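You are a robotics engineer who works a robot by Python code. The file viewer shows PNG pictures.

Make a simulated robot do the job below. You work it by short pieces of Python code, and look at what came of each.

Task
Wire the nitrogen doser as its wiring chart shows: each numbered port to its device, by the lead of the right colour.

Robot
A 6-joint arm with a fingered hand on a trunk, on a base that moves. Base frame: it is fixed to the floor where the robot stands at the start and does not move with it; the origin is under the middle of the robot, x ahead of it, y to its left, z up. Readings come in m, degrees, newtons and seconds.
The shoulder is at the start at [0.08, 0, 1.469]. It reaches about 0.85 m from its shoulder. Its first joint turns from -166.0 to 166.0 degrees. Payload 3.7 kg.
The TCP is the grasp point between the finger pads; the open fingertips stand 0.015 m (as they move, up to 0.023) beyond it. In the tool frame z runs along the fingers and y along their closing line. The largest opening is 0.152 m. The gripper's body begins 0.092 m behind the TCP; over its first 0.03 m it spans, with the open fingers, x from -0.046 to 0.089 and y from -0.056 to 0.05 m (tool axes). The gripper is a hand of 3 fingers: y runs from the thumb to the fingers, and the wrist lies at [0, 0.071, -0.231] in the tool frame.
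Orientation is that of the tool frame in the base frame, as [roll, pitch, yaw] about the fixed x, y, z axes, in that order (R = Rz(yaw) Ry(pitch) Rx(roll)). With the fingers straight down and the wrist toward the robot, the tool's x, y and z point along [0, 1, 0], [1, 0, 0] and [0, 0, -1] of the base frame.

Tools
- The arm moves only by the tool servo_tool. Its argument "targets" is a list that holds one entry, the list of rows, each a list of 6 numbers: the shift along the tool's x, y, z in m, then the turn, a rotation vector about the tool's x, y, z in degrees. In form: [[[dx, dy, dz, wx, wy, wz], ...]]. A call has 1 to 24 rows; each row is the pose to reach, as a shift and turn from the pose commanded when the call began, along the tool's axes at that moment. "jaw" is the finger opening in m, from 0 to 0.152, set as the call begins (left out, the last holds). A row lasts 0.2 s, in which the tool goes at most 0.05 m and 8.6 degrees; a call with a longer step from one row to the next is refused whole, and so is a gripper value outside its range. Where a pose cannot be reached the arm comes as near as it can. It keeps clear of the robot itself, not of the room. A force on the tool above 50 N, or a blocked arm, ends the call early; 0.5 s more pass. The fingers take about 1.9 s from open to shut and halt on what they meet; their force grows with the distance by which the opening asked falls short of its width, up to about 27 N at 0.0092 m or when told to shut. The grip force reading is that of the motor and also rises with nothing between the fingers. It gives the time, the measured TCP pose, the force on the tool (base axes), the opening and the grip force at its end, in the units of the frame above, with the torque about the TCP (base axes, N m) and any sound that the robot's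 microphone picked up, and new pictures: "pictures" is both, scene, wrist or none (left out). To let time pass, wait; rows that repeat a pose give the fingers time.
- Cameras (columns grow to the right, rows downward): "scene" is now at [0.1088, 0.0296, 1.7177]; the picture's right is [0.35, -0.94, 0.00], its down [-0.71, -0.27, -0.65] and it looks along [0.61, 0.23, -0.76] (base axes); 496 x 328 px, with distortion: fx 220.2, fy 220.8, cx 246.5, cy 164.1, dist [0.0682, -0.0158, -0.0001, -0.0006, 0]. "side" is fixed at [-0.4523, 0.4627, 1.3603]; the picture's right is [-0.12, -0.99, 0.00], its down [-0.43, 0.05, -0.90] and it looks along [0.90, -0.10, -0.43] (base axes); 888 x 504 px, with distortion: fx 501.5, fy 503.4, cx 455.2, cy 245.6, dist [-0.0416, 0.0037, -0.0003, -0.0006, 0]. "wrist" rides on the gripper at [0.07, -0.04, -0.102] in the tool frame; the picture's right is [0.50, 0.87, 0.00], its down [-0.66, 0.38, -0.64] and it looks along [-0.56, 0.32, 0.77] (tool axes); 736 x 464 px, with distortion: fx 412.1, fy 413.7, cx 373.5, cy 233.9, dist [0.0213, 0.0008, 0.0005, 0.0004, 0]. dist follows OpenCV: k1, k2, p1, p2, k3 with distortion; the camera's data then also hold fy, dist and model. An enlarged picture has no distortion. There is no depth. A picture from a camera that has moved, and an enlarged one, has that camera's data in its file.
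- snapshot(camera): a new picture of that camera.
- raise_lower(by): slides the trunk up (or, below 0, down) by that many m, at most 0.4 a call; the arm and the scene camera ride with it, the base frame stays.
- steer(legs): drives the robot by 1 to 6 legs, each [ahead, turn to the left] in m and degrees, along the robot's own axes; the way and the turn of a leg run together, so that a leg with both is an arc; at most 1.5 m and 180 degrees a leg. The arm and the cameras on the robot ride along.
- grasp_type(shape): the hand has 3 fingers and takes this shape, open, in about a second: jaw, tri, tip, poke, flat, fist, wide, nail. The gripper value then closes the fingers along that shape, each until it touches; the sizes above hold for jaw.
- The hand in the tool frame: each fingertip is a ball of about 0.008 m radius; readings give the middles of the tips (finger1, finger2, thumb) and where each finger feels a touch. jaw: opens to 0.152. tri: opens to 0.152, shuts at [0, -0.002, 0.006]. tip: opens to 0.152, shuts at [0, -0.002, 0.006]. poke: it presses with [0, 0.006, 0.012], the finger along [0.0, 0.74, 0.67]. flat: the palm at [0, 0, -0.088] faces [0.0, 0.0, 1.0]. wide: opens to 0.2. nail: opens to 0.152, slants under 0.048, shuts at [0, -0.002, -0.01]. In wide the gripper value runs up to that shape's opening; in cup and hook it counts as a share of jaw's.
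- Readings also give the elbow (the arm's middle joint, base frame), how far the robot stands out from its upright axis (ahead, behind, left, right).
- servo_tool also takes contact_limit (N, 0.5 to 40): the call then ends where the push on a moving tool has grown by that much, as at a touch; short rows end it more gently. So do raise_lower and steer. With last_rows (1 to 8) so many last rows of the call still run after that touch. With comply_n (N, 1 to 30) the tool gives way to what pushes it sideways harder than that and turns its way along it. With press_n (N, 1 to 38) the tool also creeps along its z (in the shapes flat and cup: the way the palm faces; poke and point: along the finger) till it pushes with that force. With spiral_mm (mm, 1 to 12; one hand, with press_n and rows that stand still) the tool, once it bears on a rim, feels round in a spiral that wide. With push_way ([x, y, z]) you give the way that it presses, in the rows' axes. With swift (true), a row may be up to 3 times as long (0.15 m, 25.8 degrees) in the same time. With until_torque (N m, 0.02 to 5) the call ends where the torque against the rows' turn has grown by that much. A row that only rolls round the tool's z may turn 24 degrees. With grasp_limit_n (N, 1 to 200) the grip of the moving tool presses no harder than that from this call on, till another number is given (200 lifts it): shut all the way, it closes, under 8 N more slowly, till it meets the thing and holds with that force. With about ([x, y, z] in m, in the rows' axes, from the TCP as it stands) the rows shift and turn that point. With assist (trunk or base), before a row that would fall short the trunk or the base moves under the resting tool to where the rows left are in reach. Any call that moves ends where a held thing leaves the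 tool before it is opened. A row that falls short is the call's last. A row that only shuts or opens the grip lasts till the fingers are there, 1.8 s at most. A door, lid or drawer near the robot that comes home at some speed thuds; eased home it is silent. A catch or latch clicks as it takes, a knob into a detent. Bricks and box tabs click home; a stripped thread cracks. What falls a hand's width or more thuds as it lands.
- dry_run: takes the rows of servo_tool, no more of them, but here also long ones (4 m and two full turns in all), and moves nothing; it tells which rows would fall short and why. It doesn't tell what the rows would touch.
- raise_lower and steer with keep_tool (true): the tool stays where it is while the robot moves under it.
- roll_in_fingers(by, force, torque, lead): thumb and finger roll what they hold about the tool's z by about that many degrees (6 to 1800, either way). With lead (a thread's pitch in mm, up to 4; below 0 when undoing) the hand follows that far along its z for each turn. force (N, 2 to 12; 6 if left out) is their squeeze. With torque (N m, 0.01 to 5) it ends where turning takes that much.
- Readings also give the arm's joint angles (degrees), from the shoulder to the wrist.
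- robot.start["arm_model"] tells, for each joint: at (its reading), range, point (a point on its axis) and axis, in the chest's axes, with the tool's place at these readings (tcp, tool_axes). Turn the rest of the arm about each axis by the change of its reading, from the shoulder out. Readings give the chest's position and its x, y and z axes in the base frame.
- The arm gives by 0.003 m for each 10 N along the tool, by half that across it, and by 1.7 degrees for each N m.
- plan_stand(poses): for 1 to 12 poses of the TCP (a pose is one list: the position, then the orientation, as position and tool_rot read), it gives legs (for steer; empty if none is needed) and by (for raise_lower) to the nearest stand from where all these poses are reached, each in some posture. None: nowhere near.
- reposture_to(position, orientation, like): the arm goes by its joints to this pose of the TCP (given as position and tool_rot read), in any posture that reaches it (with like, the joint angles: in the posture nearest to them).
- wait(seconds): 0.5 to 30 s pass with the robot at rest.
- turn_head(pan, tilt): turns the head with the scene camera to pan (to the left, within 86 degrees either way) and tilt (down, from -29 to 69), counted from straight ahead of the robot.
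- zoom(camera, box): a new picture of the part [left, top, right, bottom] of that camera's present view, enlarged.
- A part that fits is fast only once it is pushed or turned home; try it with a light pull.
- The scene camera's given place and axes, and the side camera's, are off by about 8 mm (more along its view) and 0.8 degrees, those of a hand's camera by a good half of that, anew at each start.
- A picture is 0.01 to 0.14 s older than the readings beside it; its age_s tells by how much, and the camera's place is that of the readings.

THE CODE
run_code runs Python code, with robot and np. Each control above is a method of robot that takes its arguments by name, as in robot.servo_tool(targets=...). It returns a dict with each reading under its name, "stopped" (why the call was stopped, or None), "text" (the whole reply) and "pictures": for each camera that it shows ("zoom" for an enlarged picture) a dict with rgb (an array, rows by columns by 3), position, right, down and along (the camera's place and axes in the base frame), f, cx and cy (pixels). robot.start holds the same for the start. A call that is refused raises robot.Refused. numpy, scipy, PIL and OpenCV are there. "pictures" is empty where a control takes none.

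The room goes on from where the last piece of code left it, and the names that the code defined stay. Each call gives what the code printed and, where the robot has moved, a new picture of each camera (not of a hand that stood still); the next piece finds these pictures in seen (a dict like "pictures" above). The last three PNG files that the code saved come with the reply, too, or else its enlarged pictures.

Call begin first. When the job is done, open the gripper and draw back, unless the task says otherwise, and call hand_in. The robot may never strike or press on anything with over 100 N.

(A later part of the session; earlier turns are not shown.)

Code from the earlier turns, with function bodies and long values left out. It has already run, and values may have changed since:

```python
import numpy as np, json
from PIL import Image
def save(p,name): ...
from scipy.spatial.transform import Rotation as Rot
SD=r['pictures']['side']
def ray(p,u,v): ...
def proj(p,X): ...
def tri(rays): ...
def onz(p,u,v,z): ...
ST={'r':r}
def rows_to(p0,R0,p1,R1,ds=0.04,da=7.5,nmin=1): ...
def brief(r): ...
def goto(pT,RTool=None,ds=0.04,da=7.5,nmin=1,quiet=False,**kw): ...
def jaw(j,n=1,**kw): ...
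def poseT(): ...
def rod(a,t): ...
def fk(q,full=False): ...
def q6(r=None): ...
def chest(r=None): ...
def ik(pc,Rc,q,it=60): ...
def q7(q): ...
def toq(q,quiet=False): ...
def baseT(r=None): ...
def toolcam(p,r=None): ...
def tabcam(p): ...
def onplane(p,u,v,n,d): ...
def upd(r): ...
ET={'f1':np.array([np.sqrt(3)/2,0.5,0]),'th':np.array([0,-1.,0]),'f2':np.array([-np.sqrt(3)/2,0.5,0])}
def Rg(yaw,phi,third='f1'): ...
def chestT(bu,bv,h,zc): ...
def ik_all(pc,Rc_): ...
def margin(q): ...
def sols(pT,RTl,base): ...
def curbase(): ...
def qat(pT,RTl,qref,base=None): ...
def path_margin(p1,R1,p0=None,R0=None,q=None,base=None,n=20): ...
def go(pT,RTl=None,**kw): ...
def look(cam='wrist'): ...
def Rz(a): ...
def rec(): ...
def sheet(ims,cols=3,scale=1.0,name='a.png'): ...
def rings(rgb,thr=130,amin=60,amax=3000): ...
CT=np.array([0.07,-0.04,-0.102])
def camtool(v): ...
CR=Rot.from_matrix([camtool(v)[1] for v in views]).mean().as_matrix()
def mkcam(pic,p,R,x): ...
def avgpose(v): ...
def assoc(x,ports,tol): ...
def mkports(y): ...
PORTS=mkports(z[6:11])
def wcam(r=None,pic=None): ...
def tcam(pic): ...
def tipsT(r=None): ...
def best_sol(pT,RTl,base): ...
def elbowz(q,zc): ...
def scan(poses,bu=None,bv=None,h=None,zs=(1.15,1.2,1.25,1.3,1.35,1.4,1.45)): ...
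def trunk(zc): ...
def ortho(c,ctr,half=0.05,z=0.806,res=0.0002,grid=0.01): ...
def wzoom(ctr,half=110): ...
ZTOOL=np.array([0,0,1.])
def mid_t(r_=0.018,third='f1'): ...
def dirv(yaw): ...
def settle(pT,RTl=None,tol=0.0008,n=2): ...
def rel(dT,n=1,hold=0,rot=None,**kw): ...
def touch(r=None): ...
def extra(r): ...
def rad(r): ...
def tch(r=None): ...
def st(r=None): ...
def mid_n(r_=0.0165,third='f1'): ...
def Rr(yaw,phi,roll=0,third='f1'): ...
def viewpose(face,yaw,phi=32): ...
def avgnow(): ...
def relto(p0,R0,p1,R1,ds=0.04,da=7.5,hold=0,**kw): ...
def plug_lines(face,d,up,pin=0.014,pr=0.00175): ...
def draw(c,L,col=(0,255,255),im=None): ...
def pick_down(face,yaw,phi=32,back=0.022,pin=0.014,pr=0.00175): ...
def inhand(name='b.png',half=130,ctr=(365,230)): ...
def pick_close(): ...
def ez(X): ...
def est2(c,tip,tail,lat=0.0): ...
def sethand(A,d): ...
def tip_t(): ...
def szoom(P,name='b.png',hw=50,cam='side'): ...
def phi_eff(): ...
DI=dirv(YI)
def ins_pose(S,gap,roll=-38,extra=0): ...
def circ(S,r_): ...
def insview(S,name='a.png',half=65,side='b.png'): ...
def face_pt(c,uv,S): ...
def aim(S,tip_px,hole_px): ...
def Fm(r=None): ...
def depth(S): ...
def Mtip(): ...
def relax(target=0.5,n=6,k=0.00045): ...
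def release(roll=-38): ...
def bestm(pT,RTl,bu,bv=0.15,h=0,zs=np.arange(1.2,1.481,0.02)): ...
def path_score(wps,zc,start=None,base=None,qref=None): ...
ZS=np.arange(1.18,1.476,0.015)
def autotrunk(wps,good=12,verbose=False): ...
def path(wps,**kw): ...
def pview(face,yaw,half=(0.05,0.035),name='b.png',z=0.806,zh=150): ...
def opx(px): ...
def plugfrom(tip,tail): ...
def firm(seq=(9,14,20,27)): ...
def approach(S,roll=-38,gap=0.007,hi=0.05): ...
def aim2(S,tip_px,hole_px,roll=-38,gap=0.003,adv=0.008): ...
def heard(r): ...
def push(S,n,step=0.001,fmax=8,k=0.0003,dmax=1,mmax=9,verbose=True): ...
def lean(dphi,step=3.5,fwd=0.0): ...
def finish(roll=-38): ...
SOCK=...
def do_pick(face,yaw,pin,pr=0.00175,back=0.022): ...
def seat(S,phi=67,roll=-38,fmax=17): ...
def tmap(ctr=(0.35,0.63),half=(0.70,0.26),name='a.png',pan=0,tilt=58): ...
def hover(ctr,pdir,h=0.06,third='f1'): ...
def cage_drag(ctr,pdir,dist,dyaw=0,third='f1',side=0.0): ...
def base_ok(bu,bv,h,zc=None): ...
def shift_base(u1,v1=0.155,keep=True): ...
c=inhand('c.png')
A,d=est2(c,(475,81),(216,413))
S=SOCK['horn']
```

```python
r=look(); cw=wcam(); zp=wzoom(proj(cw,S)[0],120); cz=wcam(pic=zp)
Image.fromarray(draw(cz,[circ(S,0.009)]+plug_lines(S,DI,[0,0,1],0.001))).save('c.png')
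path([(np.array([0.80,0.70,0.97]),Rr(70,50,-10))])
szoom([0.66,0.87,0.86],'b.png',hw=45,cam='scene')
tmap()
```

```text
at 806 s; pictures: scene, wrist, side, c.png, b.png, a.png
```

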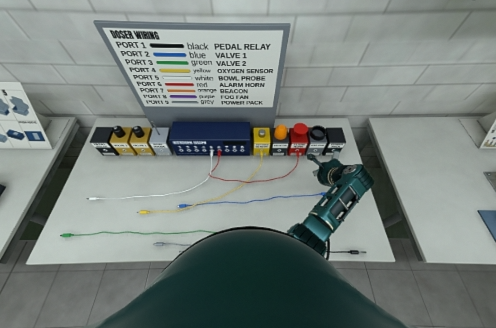

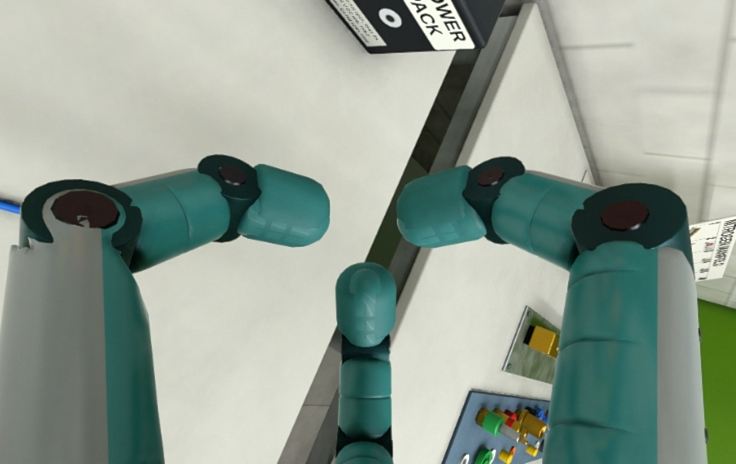

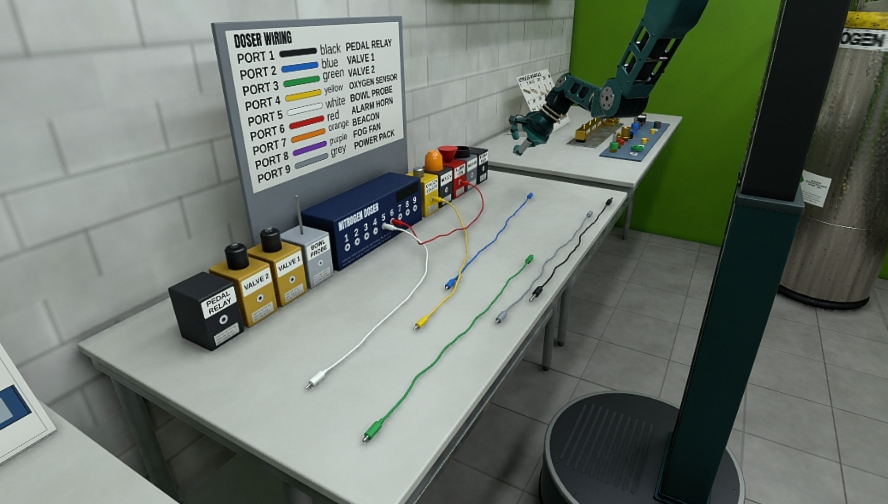

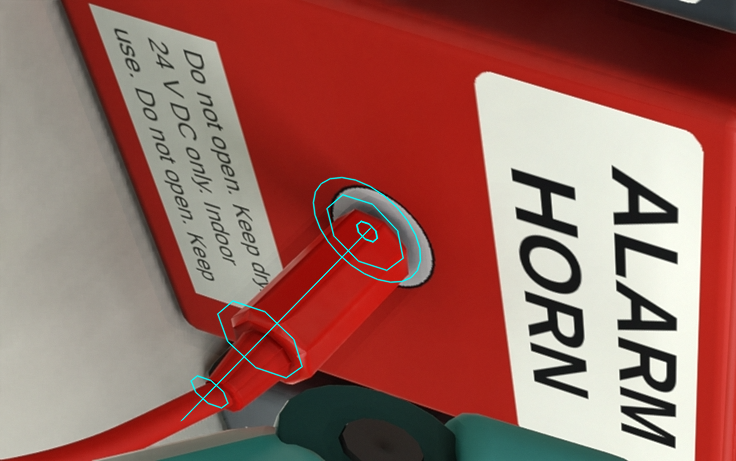

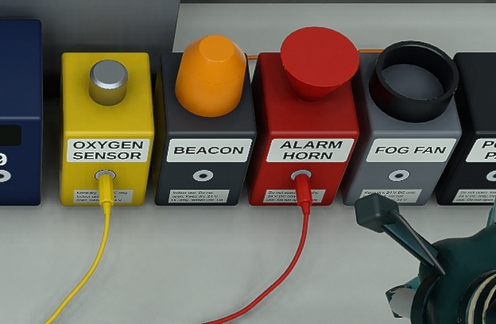

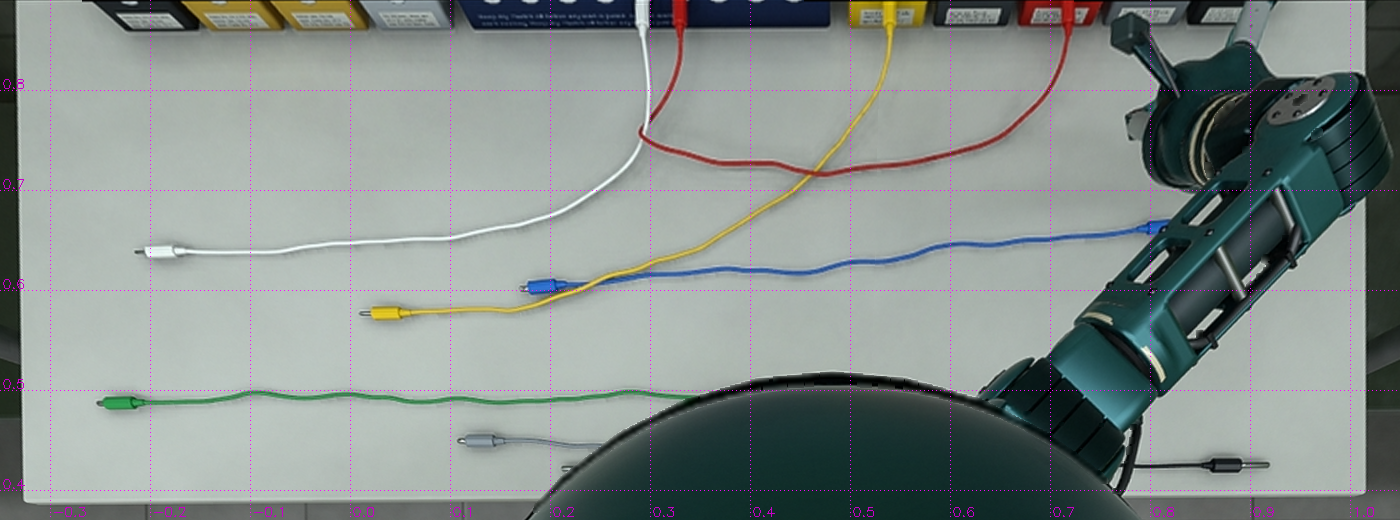

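```python
path([(np.array([0.45,0.62,1.0]),Rr(80,50,-10))])
trunk(1.478)
r=upd(robot.turn_head(pan=-20,tilt=45))
szoom([0.80,1.02,0.80],'a.png',hw=70,cam='scene')
szoom([0.0,1.02,0.80],'b.png',hw=70,cam='scene')
szoom([-0.15,1.02,0.82],'c.png',hw=110)
```

```text
at 810 s; pictures: scene, wrist, side, a.png, b.png, c.png
```

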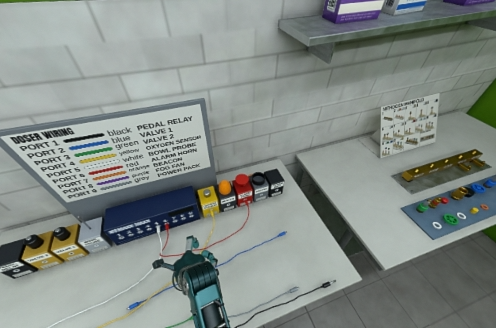

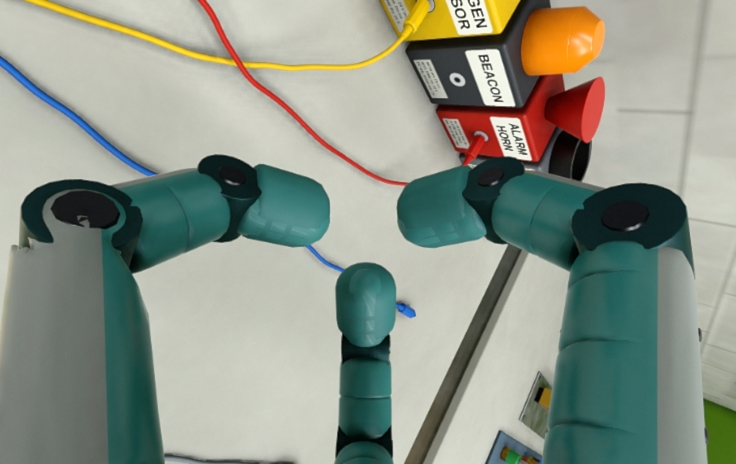

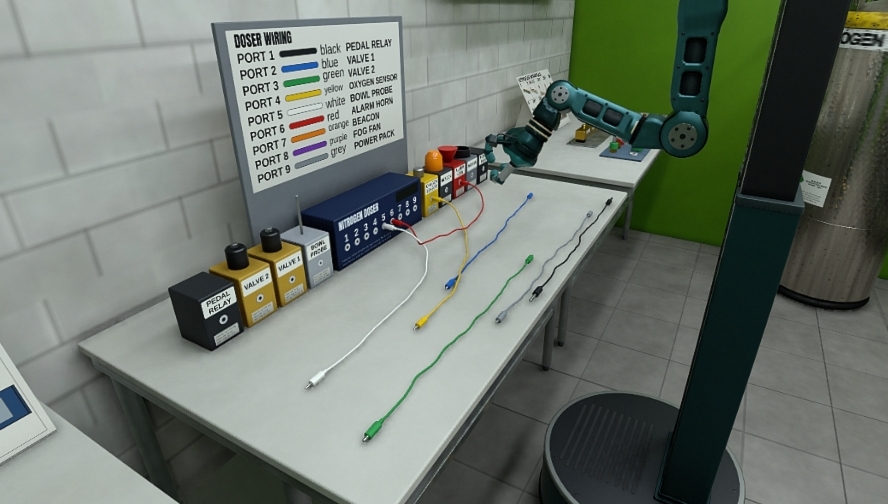

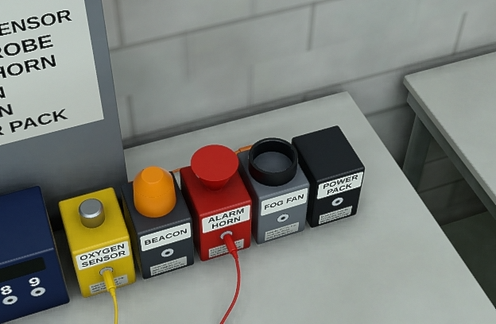

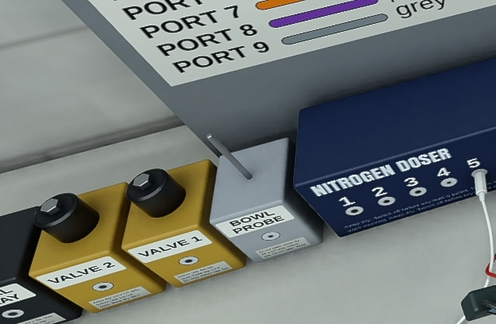

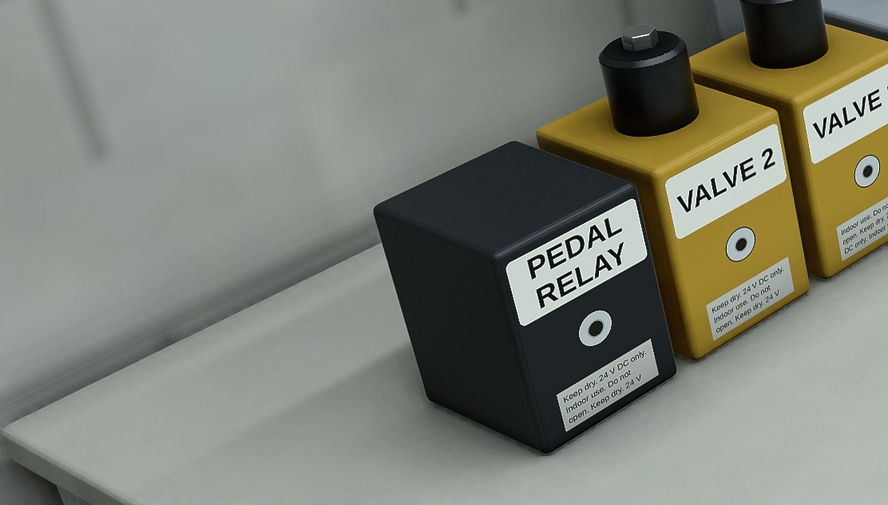

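```python
def drive(u1,v1=0.155):
    shift_base(u1,v1,keep=False)
drive(0.78,0.155)
t0=ST['r']['t']; r=upd(robot.steer(legs=[[0.09,0]],contact_limit=10)); print(brief(r),np.round(baseT(),3),r['t']-t0)
r=upd(robot.turn_head(pan=10,tilt=50))
szoom([0.70,1.02,0.80],'a.png',hw=80,cam='scene')
```

```text
t=820.7 T=[0.7616 0.6286 0.998 ] F=[-0.1 -0.3 -0.1] w=0.0259 gf=0.1 J=[-3.4, -10.3, 0.0, 118.5, 19.0, -79.3, 57.2] [ 0.774  0.163 -0.3  ]
t=823.0 T=[0.7609 0.7211 0.9976] F=[ 0.4 -1.6  0.4] w=0.0259 gf=0.1 J=[-3.4, -10.3, 0.0, 118.5, 19.0, -79.3, 57.2] [ 0.773  0.25  -0.1  ] 2.2999999999999545
at 824 s; pictures: scene, wrist, side, a.png
```

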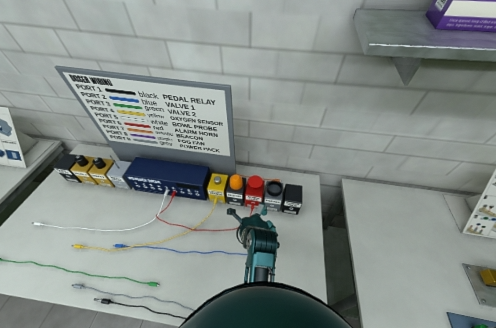

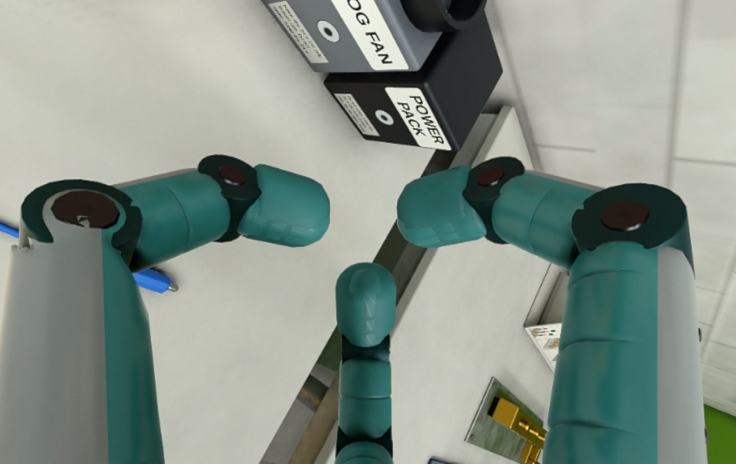

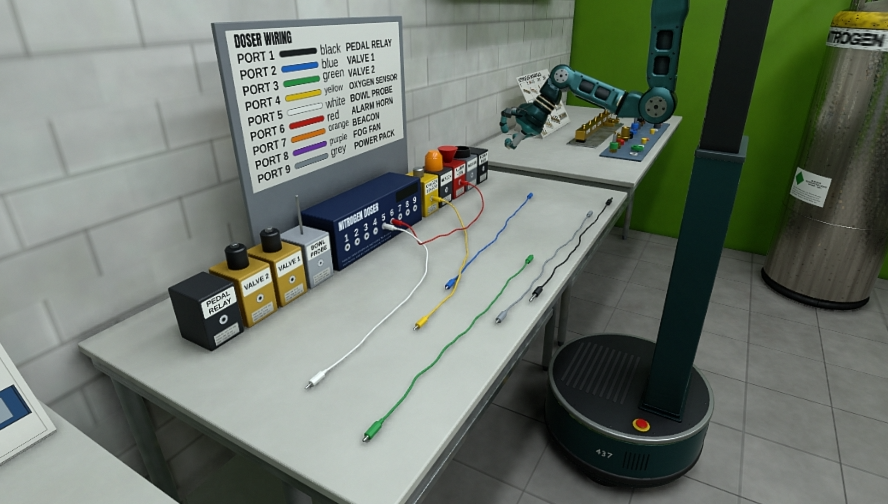

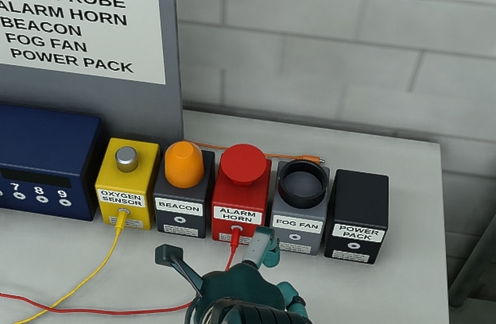

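```python
sc=tabcam(seen['scene'])
print('table back corner',onz(sc,320,173,0.8),'front',onz(sc,323,300,0.8))
print('chart top right',tri([ray(sc,232,85),ray(tabcam(SD),402,16)]),'top left',tri([ray(sc,55,66),ray(tabcam(SD),212,23)]))
def hand_spheres(r_=0.022):
    S_=[]
    for k in ('f1','f2','th'):
        e=ET[k]; kn=0.057+(r_-0.014)*0.5
        pts=[(r_,-0.010,0.009),(r_+0.011,-0.0135,0.009),(r_+0.022,-0.017,0.0095),((r_+0.022+kn)/2,-0.03,0.0095),(kn,-0.042,0.011),(kn-0.004,-0.06,0.011),(kn-0.008,-0.078,0.011),(0.045,-0.095,0.014)]
        S_+=[np.r_[e*a+ZTOOL*b,c] for a,b,c in pts]
    S_+=[[0,0,-0.13,0.056],[0,0.03,-0.18,0.048],[0,0.071,-0.231,0.062],[0.08,-0.045,-0.112,0.024],[0.055,-0.03,-0.135,0.015]]
    return np.array(S_)
OBS={'wall':([-3,1.115,0],[3,2,3]),'chart':([0.0,0.99,0.8],[0.61,1.03,1.36]),'doser':([0.118,0.853,0.8],[0.48,0.99,0.93]),'shelf':([1.0,0.85,1.3],[2,1.2,1.7])}
for nm,u_,top in [('oxy',0.533,0.945),('beacon',0.618,0.975),('horn',0.702,0.975),('fog',0.786,0.94),('power',0.870,0),('probe',0.066,1.0),('v1',-0.018,0.965),('v2',-0.102,0.965),('pedal',-0.186,0)]:
    OBS[nm]=([u_-0.038,0.854,0.8],[u_+0.038,0.947,0.918])
    if top: OBS[nm+'top']=([u_-0.033,0.866,0.9],[u_+0.033,0.934,top])
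def clearance(pT,RTl,q=None,base=None,r_=0.022,skip=(),arm=True):
    H=hand_spheres(r_); C=pT+H[:,:3]@RTl.T; Rr_=H[:,3]
    if q is not None and arm:
        c,Rc=base if base is not None else curbase(); pts=fk(q,True)[2]; el=c+Rc@pts[2]; wr=c+Rc@pts[4]; sh=c+Rc@pts[1]
        A=[el+(wr-el)*s for s in np.linspace(0,1,6)]+[sh+(el-sh)*s for s in (0.3,0.6,0.8)]
        C=np.vstack([C,A]); Rr_=np.r_[Rr_,[0.07,0.06,0.055,0.055,0.055,0.06,0.075,0.075,0.075]]
    best=(9,None,None)
    for k,(lo,hi) in OBS.items():
        if k in skip: continue
        d=np.linalg.norm(np.maximum(0,np.maximum(np.array(lo)-C,C-np.array(hi))),axis=1)-Rr_; i=d.argmin()
        if d[i]<best[0]: best=(d[i],k,i)
    return best
rng=np.random.default_rng(0); out=[]
for i in range(6000):
    R=Rr(rng.uniform(90,170),rng.uniform(35,80),rng.uniform(-20,130)); p=np.array([rng.uniform(0.68,0.92),rng.uniform(0.95,1.07),rng.uniform(1.0,1.15)])
    cam=p+R@CT; al=R@CR[:,2]
    if cam[1]<0.985: continue
    w=np.array([0.55,1.03,0.8])-cam; w/=np.linalg.norm(w)
    if w@al<0.88: continue
    for zc in (1.25,1.35,1.45):
        q=best_sol(p,R,(0.773,0.25,0,zc))
        if q is None or margin(q)<8 or q[2]<20: continue
        cl=clearance(p,R,q,chestT(0.773,0.25,0,zc))
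        if cl[0]>0.03: out.append((cam[1],p,R,zc,q,cl,cam))
out.sort(key=lambda x:-x[0]); print(len(out))
for o in out[:5]: print(o[1],o[3],o[4].round(0),o[5],o[6])
```

```text
table back corner [1.0185 1.1306 0.8   ] front [1.0035 0.5542 0.8   ]
chart top right (array([0.6064, 0.9854, 1.3422]), [0.003046568065917242, 0.003046568065917231]) top left (array([0.0034, 0.9857, 1.3398]), [0.0016851746920339289, 0.0016851746920339677])
3
[0.688  1.037  1.1248] 1.25 [ 10.  77.  26.  79. -90.  55.] (np.float64(0.03928216343944668), 'chart', np.int64(20)) [0.7109 1.0064 1.2491]
[0.743  1.0479 1.1445] 1.25 [ 14.  62.  25. 129. -78.  48.] (np.float64(0.042225539861270374), 'wall', np.int64(2)) [0.8472 1.0007 1.2062]
[0.6855 1.036  1.1173] 1.25 [ 11.  65.  35.  96. -84.  52.] (np.float64(0.04576748463762476), 'chart', np.int64(18)) [0.742  0.9945 1.2268]
at 824 s; pictures: none, as the robot has not moved
```

```python
OBS['chart']=([0.0,0.983,0.8],[0.61,1.02,1.35]); OBS['wall']=([-3,1.125,0],[3,2,3])
def path_clear(wps,zc=None,start=None,r_=0.022,skip=()):
    c,Rc=curbase(); c=np.array([c[0],c[1],c[2] if zc is None else zc]); p0,R0=poseT() if start is None else start
    q=qat(p0,R0,q6(),(c,Rc)); best=(9,)
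    for p1,R1 in wps:
        w=Rot.from_matrix(R0.T@R1).as_rotvec(); n=int(max(3,np.linalg.norm(np.array(p1)-p0)/0.01,np.degrees(np.linalg.norm(w))/4))
        for s in np.linspace(0,1,n+1)[1:]:
            p=p0+(np.array(p1)-p0)*s; R=R0@Rot.from_rotvec(w*s).as_matrix(); qn=qat(p,R,q if q is not None else q6(),(c,Rc)); q=qn if qn is not None else q
            cl=clearance(p,R,q,(c,Rc),r_,skip)
            if cl[0]<best[0]: best=(round(float(cl[0]),4),cl[1],int(cl[2]),p.round(3))
        p0,R0=np.array(p1),R1
    return best
o=out[1]; pv,Rv=o[1],o[2]
w1=[(np.array([0.76,0.84,1.10]),Rr(90,60,20))]
print(path_clear(w1),[round(path_score(w1,z)) for z in ZS])
path(w1)
w2=[(np.array([0.75,0.93,1.14]),Rv),(pv,Rv)]
print(path_clear(w2,1.27),[round(path_score(w2,z)) for z in ZS])
```

```text
(0.1117, 'horntop', 16, array([0.76 , 0.8  , 1.066])) [-32, -29, -25, -22, -19, -15, -12, -8, -5, -1, 2, 6, 9, 12, 14, 17, 19, 21, 24, 27]
(0.0522, 'wall', 2, array([0.743, 1.048, 1.145])) [5, 6, 7, 8, 9, 5, -999, -999, -999, -999, -999, -999, -999, -999, -999, -999, -999, -999, -999, -999]
at 826 s; pictures: scene, wrist, side
```

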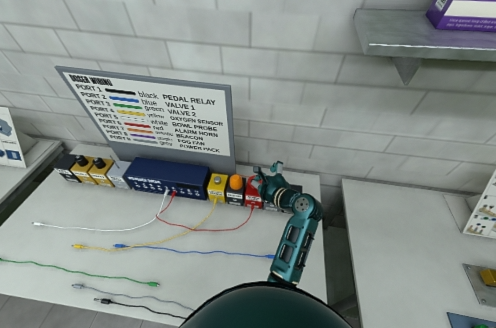

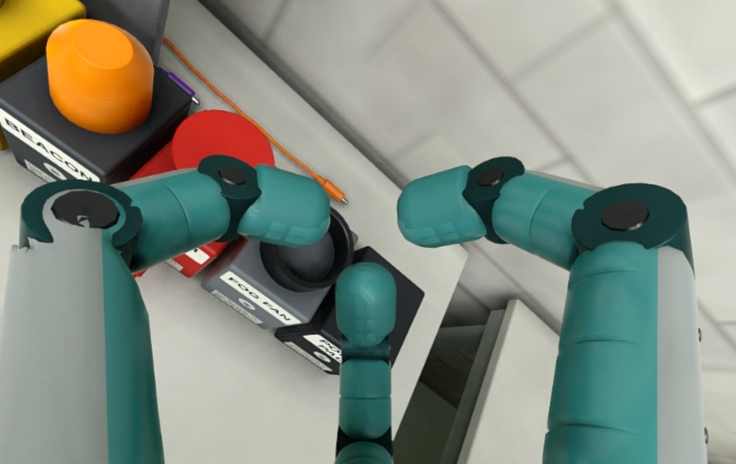

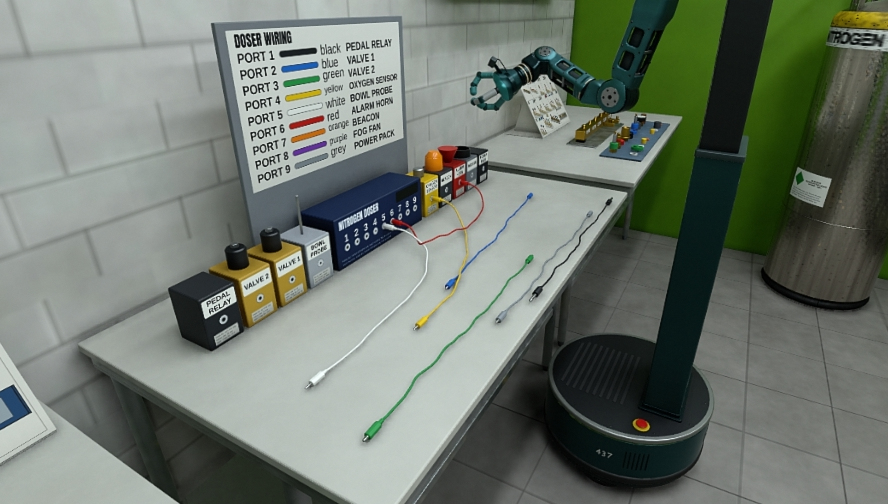

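```python
import inspect
r=look('both'); save(r['pictures']['wrist'],'b.png')
tmap(ctr=(0.40,0.75),half=(0.72,0.40))
print(baseT(),curbase()[0],poseT()[0], q6())
print(pv,Rv)
```

```text
(np.float64(0.7733190971010204), np.float64(0.24942057665489945), np.float64(-0.10000000000000142)) [0.776  0.2507 1.4744] [0.7604 0.8403 1.0998] [ 15.5   8.8 104.8  59.2 -85.1  42.8]
[0.743  1.0479 1.1445] [[ 0.709   0.2827 -0.6461]
 [ 0.5888  0.2669  0.7629]
 [ 0.3881 -0.9213  0.0227]]
at 828 s; pictures: scene, wrist, side, b.png, a.png
```

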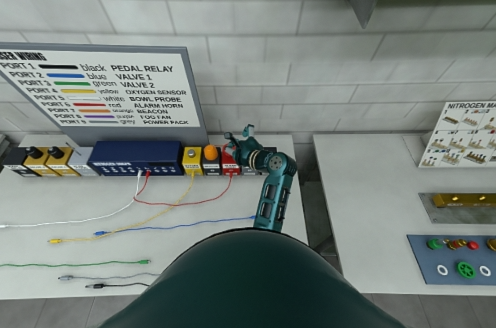

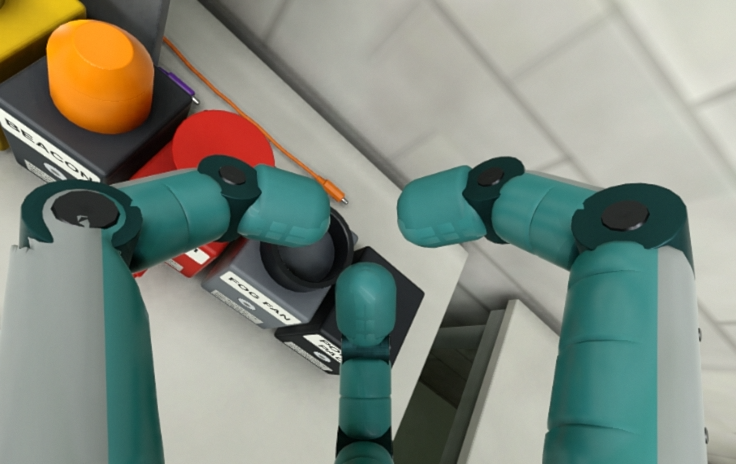

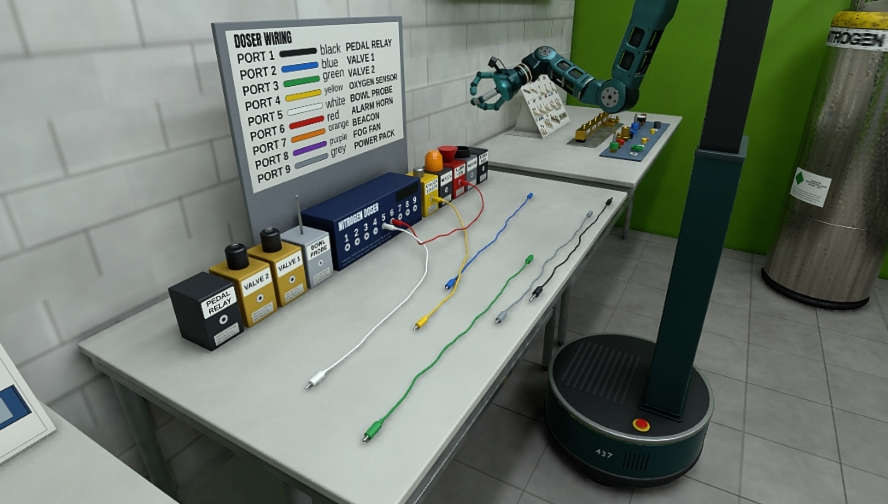

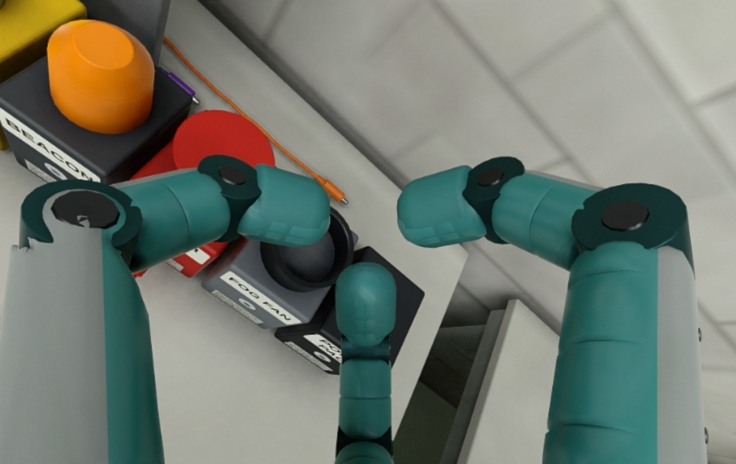

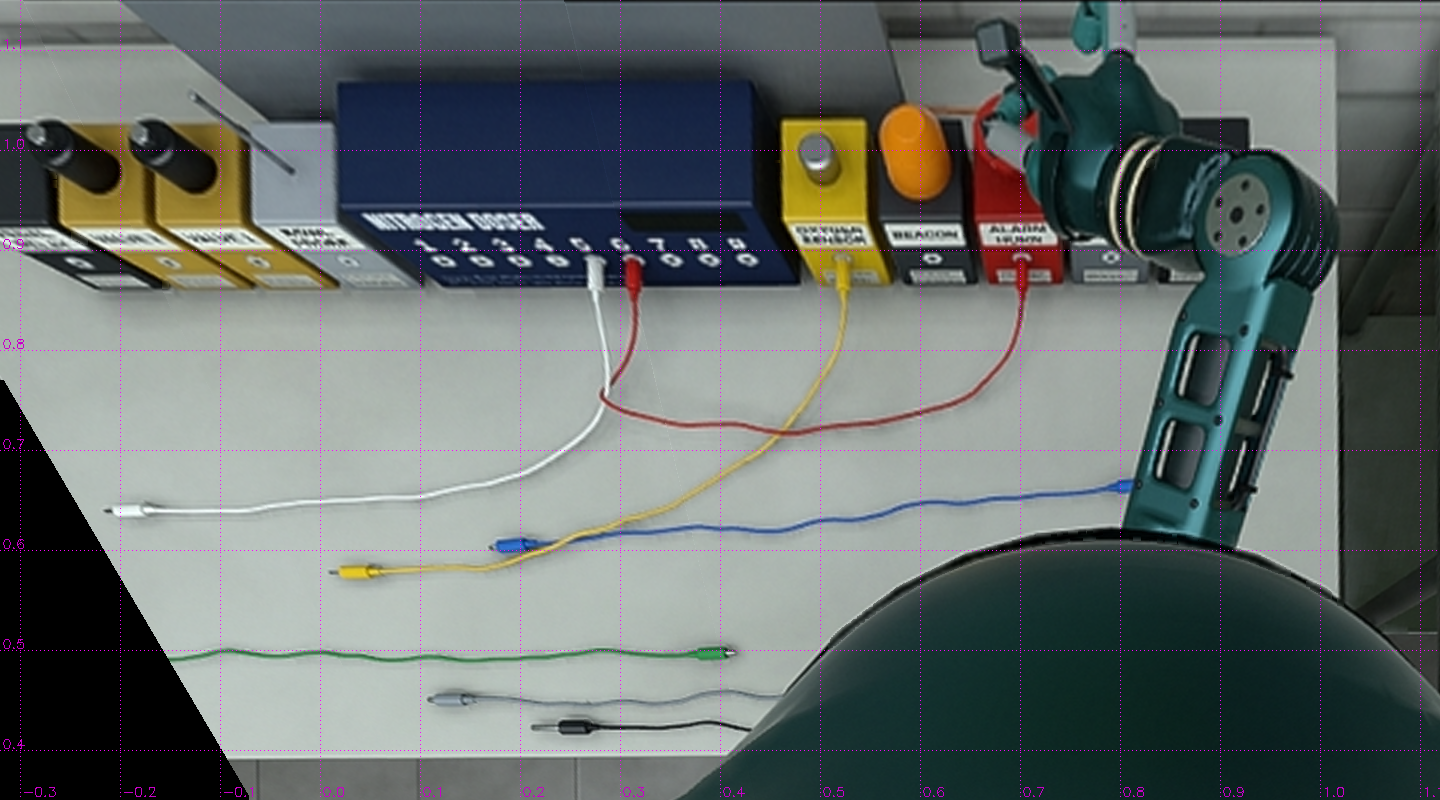

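```python
c=wcam(); print('purple tip',onz(c,199,102,0.806),'rear',onz(c,168,74,0.806)); print('orange tip',onz(c,348,203,0.806),'tail',onz(c,315,177,0.806))
for z in (1.22,1.24,1.28,1.32,1.36): print(z,path_score(w2,z),path_clear(w2,z))
print('cam dir',Rv@np.array([-0.56,0.32,0.77]), pv+Rv@np.array([0.07,-0.04,-0.102]))
```

```text
Traceback (most recent call last):
  File "code97", line 1, in <module>
    c=wcam(); print('purple tip',onz(c,199,102,0.806),'rear',onz(c,168,74,0.806)); print('orange tip',onz(c,348,203,0.806),'tail',onz(c,315,177,0.806))
  File "code25", line 3, in wcam
    r=r or ST['r']; pic=pic or r['pictures']['wrist']
                               ~~~~~~~~~~~~~^^^^^^^^^
KeyError: 'wrist'
at 828 s; pictures: none, as the robot has not moved
```

```python
c=wcam(look()); print('purple tip',onz(c,199,102,0.806),'rear',onz(c,168,74,0.806)); print('orange tip',onz(c,348,203,0.806),'tail',onz(c,315,177,0.806))
for z in (1.22,1.24,1.28,1.32,1.36): print(z,path_score(w2,z),path_clear(w2,z))
print('cam dir',Rv@np.array([-0.56,0.32,0.77]), pv+Rv@np.array([0.07,-0.04,-0.102]))
```

```text
purple tip [0.6388 1.0056 0.806 ] rear [0.6021 1.007  0.806 ]
orange tip [0.8249 1.0322 0.806 ] tail [0.776  1.0292 0.806 ]
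1.22 8.068925779994586 (0.0522, 'wall', 2, array([0.743, 1.048, 1.145]))
1.24 9.538828868050402 (0.0522, 'wall', 2, array([0.743, 1.048, 1.145]))
1.28 -999 (0.0522, 'wall', 2, array([0.743, 1.048, 1.145]))
1.32 -999 (0.0522, 'wall', 2, array([0.743, 1.048, 1.145]))
1.36 -999 (0.0522, 'wall', 2, array([0.743, 1.048, 1.145]))
cam dir [-0.804   0.3431 -0.4947] [0.8472 1.0007 1.2062]
at 828 s; pictures: scene, wrist, side
```

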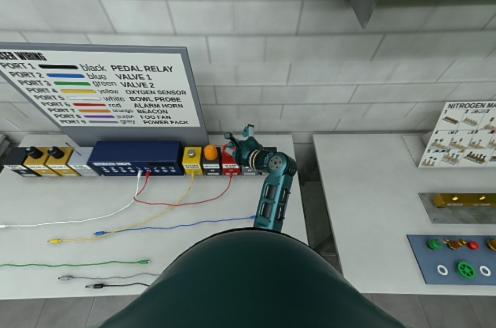

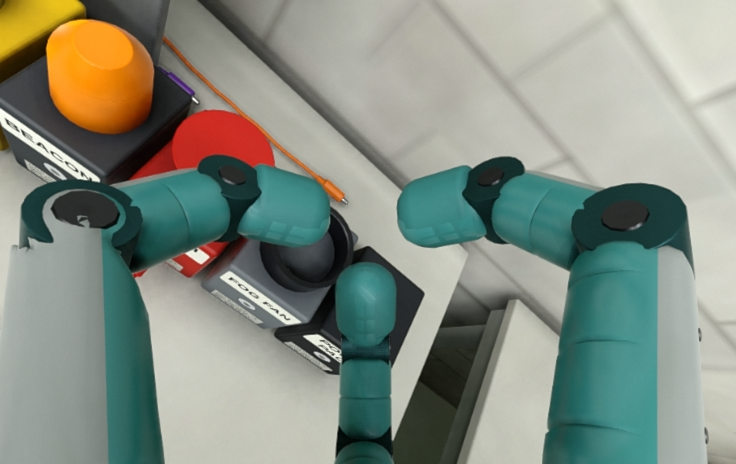

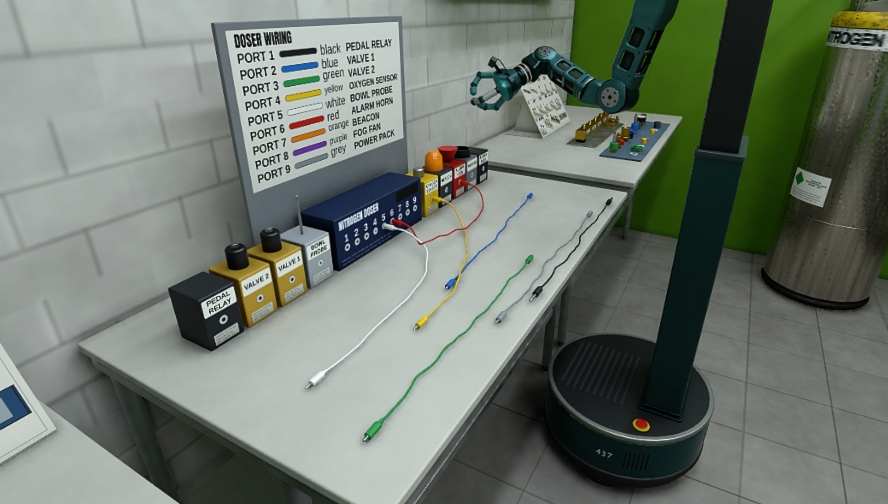

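```python
VA=dict(c=wcam(look()))
print('trunk path',[round(base_ok(*baseT(),z),1) for z in (1.45,1.4,1.35,1.3,1.24)])
trunk(1.24)
for p,R in w2:
    r=go(p,R,quiet=True,ds=0.02,da=5,contact_limit=6)
    if r['stopped']: break
st(); c=wcam(look()); VA['c2']=c
zp=wzoom(proj(c,[0.5,1.02,0.81])[0],170); save(zp,'a.png'); VA['z2']=wcam(pic=zp)
```

```text
trunk path [27.1, 21.7, 16.5, 11.6, 6.6]
p=[ 745.2 1048.6 1142.6] F=[ 0.6 -0.4  0.9] w=0.0259 gf=0.0 rad=[[21.2, 21.0, 21.7], [-9.8, -10.5, -9.6]] tipsz=[1139.7 1125.5 1162.5] touch=None  []
at 843 s; pictures: scene, wrist, side, a.png
```

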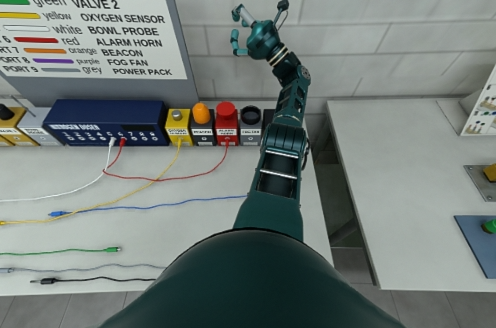

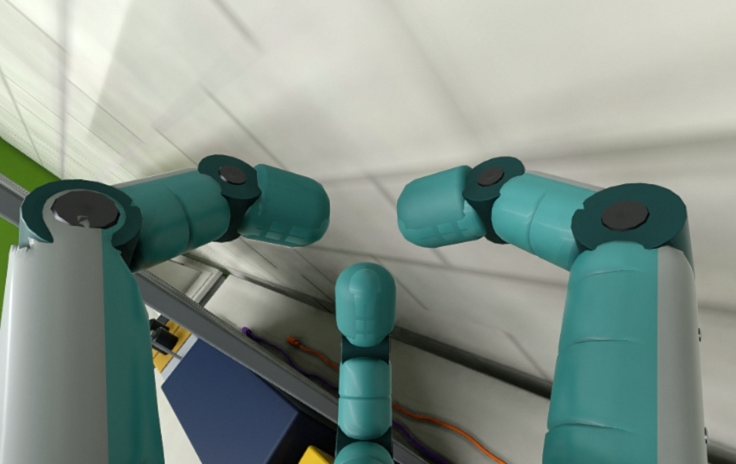

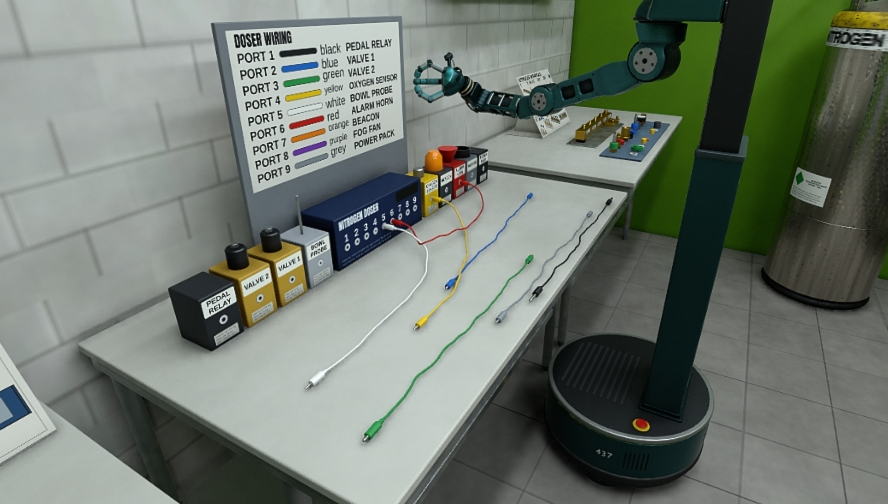

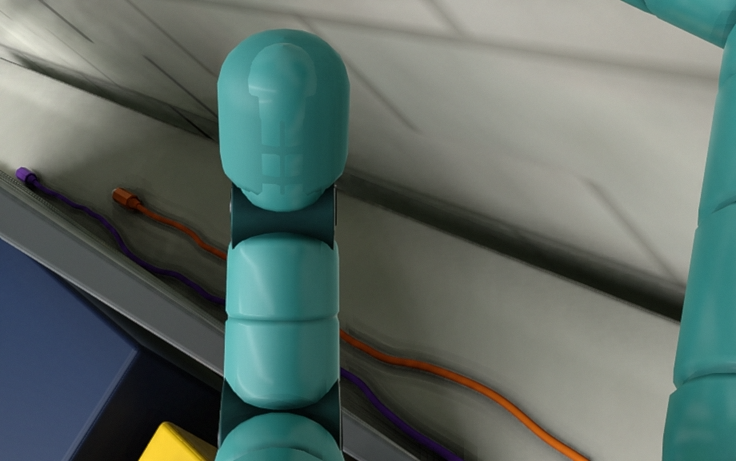

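```python
z2=VA['z2']
print('orange L',onz(z2,125,198,0.806),'purple L',onz(z2,27,176,0.806))
print('purple cord',onz(z2,440,450,0.802),onz(z2,345,375,0.802),onz(z2,125,248,0.802))
print('orange cord',onz(z2,580,455,0.802),onz(z2,345,335,0.802))
print('table back',onz(z2,670,322,0.8),onz(z2,350,195,0.8))
c=VA['c2']
zp=wzoom((250,350),120); save(zp,'a.png'); VA['z3']=wcam(pic=zp)
zp=wzoom((420,420),70); save(zp,'b.png'); VA['z4']=wcam(pic=zp)
print(c['position'])
```

```text
orange L [0.1771 1.0283 0.806 ] purple L [-0.0051  0.9985  0.806 ]
purple cord [0.5582 1.0033 0.802 ] [0.4811 1.0079 0.802 ] [0.2147 0.996  0.802 ]
orange cord [0.6237 1.0342 0.802 ] [0.4664 1.0261 0.802 ]
table back [0.6361 1.1047 0.8   ] [0.4072 1.1035 0.8   ]
[0.8556 1.0027 1.2052]
at 843 s; pictures: a.png, b.png
```

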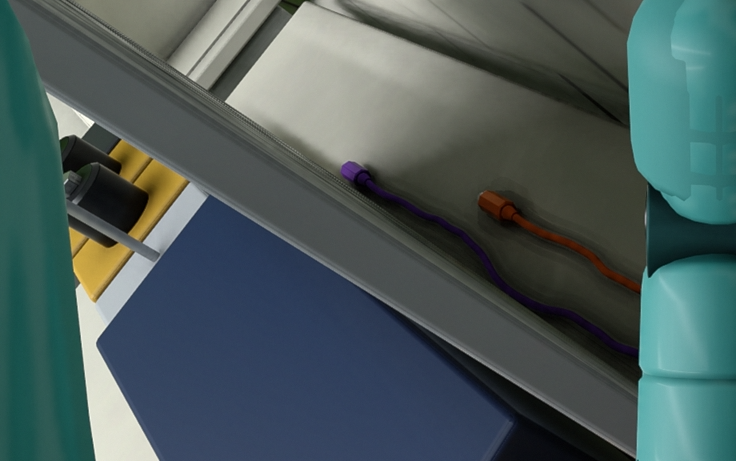

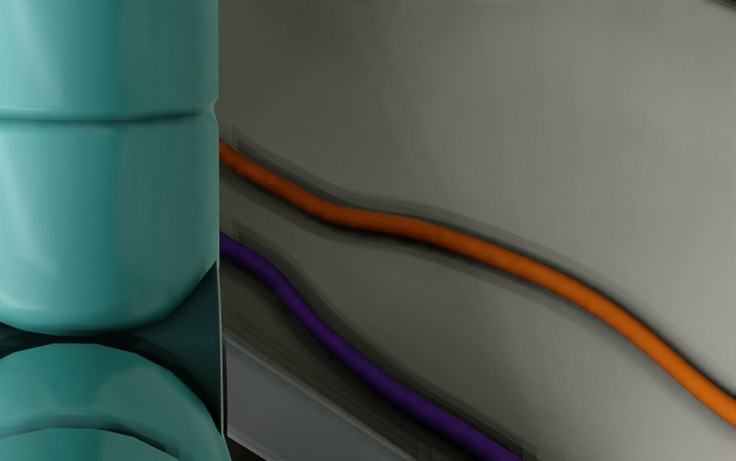

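```python
z3=VA['z3']; U=np.array([1.,0,0])
for px in [(636,385),(636,457),(40,5),(45,90),(400,222),(400,302)]: print(px,onplane(z3,*px,U,0.606).round(4))
c=VA['c']
# chart edge and box corners from the earlier view
for px in [(163,0),(155,40),(163,45)]: print(px,onplane(c,*px,U,0.606).round(4))
print('beacon back right top',onz(c,192,95,0.918).round(4),'power back right top',onz(c,424,292,0.918).round(4),'power back left',onz(c,365,248,0.918).round(4))
print('table corner',onz(c,468,252,0.8).round(4))
print(robot.start['arm_model'])
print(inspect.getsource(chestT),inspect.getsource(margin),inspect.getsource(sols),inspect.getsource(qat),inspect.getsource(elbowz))
im=Image.fromarray(np.asarray(c['rgb']).astype(np.uint8)).crop((100,0,300,140)).resize((1000,700),Image.BICUBIC); im.save('a.png')
```

```text
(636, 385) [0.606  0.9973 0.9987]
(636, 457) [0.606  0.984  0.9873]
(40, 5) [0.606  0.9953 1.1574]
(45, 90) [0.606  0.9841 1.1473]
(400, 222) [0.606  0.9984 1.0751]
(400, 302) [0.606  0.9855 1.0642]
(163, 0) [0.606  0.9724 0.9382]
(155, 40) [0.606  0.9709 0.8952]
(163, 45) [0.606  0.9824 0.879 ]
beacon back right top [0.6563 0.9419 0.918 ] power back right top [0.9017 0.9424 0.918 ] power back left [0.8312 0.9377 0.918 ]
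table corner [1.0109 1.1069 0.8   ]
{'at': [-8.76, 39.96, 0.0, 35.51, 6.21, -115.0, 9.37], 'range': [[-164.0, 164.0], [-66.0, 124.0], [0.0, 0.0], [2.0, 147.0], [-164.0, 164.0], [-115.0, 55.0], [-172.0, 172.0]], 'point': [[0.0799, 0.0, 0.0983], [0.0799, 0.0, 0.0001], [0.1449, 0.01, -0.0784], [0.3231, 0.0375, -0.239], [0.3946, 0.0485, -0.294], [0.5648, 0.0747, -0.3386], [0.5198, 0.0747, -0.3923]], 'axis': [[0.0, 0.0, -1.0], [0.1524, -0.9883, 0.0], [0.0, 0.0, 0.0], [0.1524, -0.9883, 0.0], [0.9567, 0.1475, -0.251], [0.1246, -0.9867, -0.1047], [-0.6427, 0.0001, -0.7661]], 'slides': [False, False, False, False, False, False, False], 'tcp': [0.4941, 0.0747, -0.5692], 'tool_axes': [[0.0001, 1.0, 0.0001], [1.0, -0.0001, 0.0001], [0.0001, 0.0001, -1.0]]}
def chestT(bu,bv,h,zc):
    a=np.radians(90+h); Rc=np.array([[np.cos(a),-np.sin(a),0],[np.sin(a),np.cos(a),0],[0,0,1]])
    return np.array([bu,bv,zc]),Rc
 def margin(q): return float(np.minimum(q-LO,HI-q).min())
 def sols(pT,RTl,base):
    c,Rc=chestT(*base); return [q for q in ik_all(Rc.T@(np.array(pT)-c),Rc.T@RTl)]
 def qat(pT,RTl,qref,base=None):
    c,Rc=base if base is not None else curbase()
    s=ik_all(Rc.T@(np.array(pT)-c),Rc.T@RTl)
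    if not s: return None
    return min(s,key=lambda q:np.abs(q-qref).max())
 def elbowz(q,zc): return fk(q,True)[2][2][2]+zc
at 843 s; pictures: a.png
```

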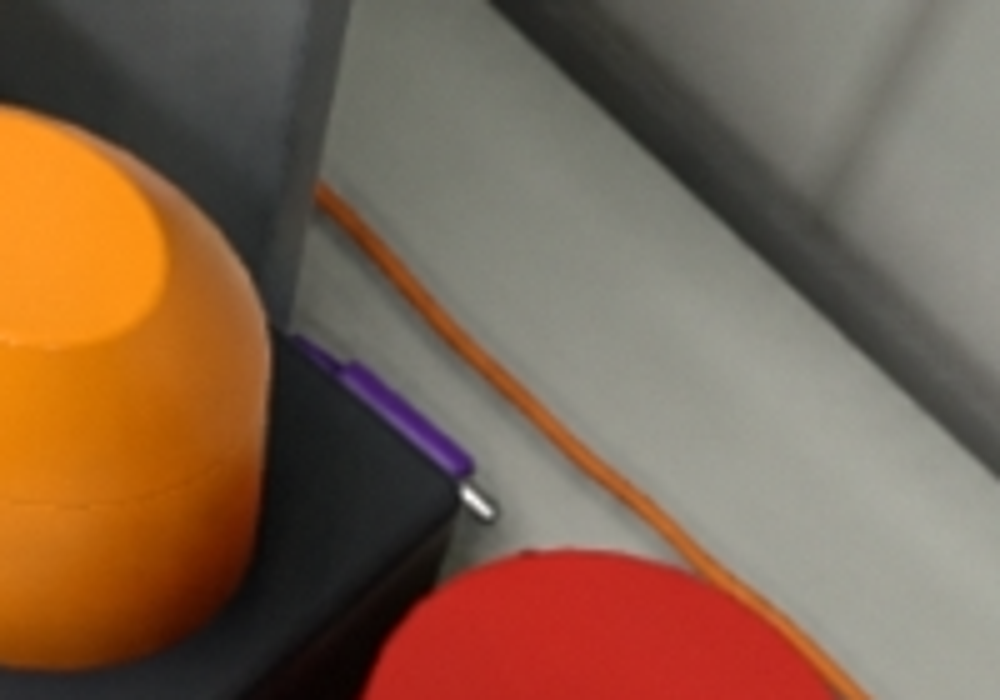

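```python
Vv=np.array([0,1.,0]); c=VA['c']
for px in [(169.6,0),(158,65)]: print('back edge',onplane(c,*px,Vv,0.997).round(4))
for px in [(162,5),(154,60)]: print('front edge',onplane(c,*px,Vv,0.985).round(4))
OBS['chart']=([-0.003,0.984,0.8],[0.600,0.998,1.35])
for k in ('oxy','beacon','horn','fog','power','probe','v1','v2','pedal'): OBS[k][1][1]=0.946
OBS['wall']=([-3,1.115,0],[3,2,3])
def search(ctr,cands,bus,bvs=(0.25,),zs=np.arange(1.16,1.481,0.04),top=8,r_=0.02):
    out=[]
    for name,(p,R) in cands:
        c0=clearance(p,R,r_=r_)
        if c0[0]<-0.012: continue
        best=None
        for bu in bus:
            for bv in bvs:
                for zc in zs:
                    b=(bu,bv,0,zc)
                    for q in sols(p,R,b):
                        m=min(margin(q),q[2]-15)
                        if m<3: continue
                        cl=clearance(p,R,q,chestT(*b),r_)
                        s=min(m,15)+min(cl[0],0.02)*1000
                        if best is None or s>best[0]: best=(s,name,round(m,1),round(cl[0]*1000,1),cl[1],cl[2],np.round(b,2),q.round(0))
        if best: out.append(best)
    out.sort(key=lambda x:-x[0])
    for o in out[:top]: print(o)
    return out
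def pickpose(m,R,third='f1',r_=0.0145): return np.array(m)-R@mid_n(r_,third),R
import time; t0=time.time()
m=[0.80,1.031,0.809]
cands=[(('A',yaw,phi,th),pickpose(m,Rg(yaw,phi,th),th)) for yaw in (0,180) for phi in (0,15,30) for th in ('f1','f2','th')]
cands+=[(('B',yaw,phi),(np.array([0.80,1.031,0.8115]),Rg(yaw,phi,'th'))) for yaw in (90,-90) for phi in (0,8,-8)]
o=search(m,cands,np.arange(0.3,1.21,0.1),top=30); print(time.time()-t0)
```

```text
back edge [0.5961 0.997  0.9103]
back edge [0.5967 0.997  0.8239]
front edge [0.5983 0.985  0.9156]
front edge [0.5994 0.985  0.8468]
0.0402982234954834
at 843 s; pictures: none, as the robot has not moved
```

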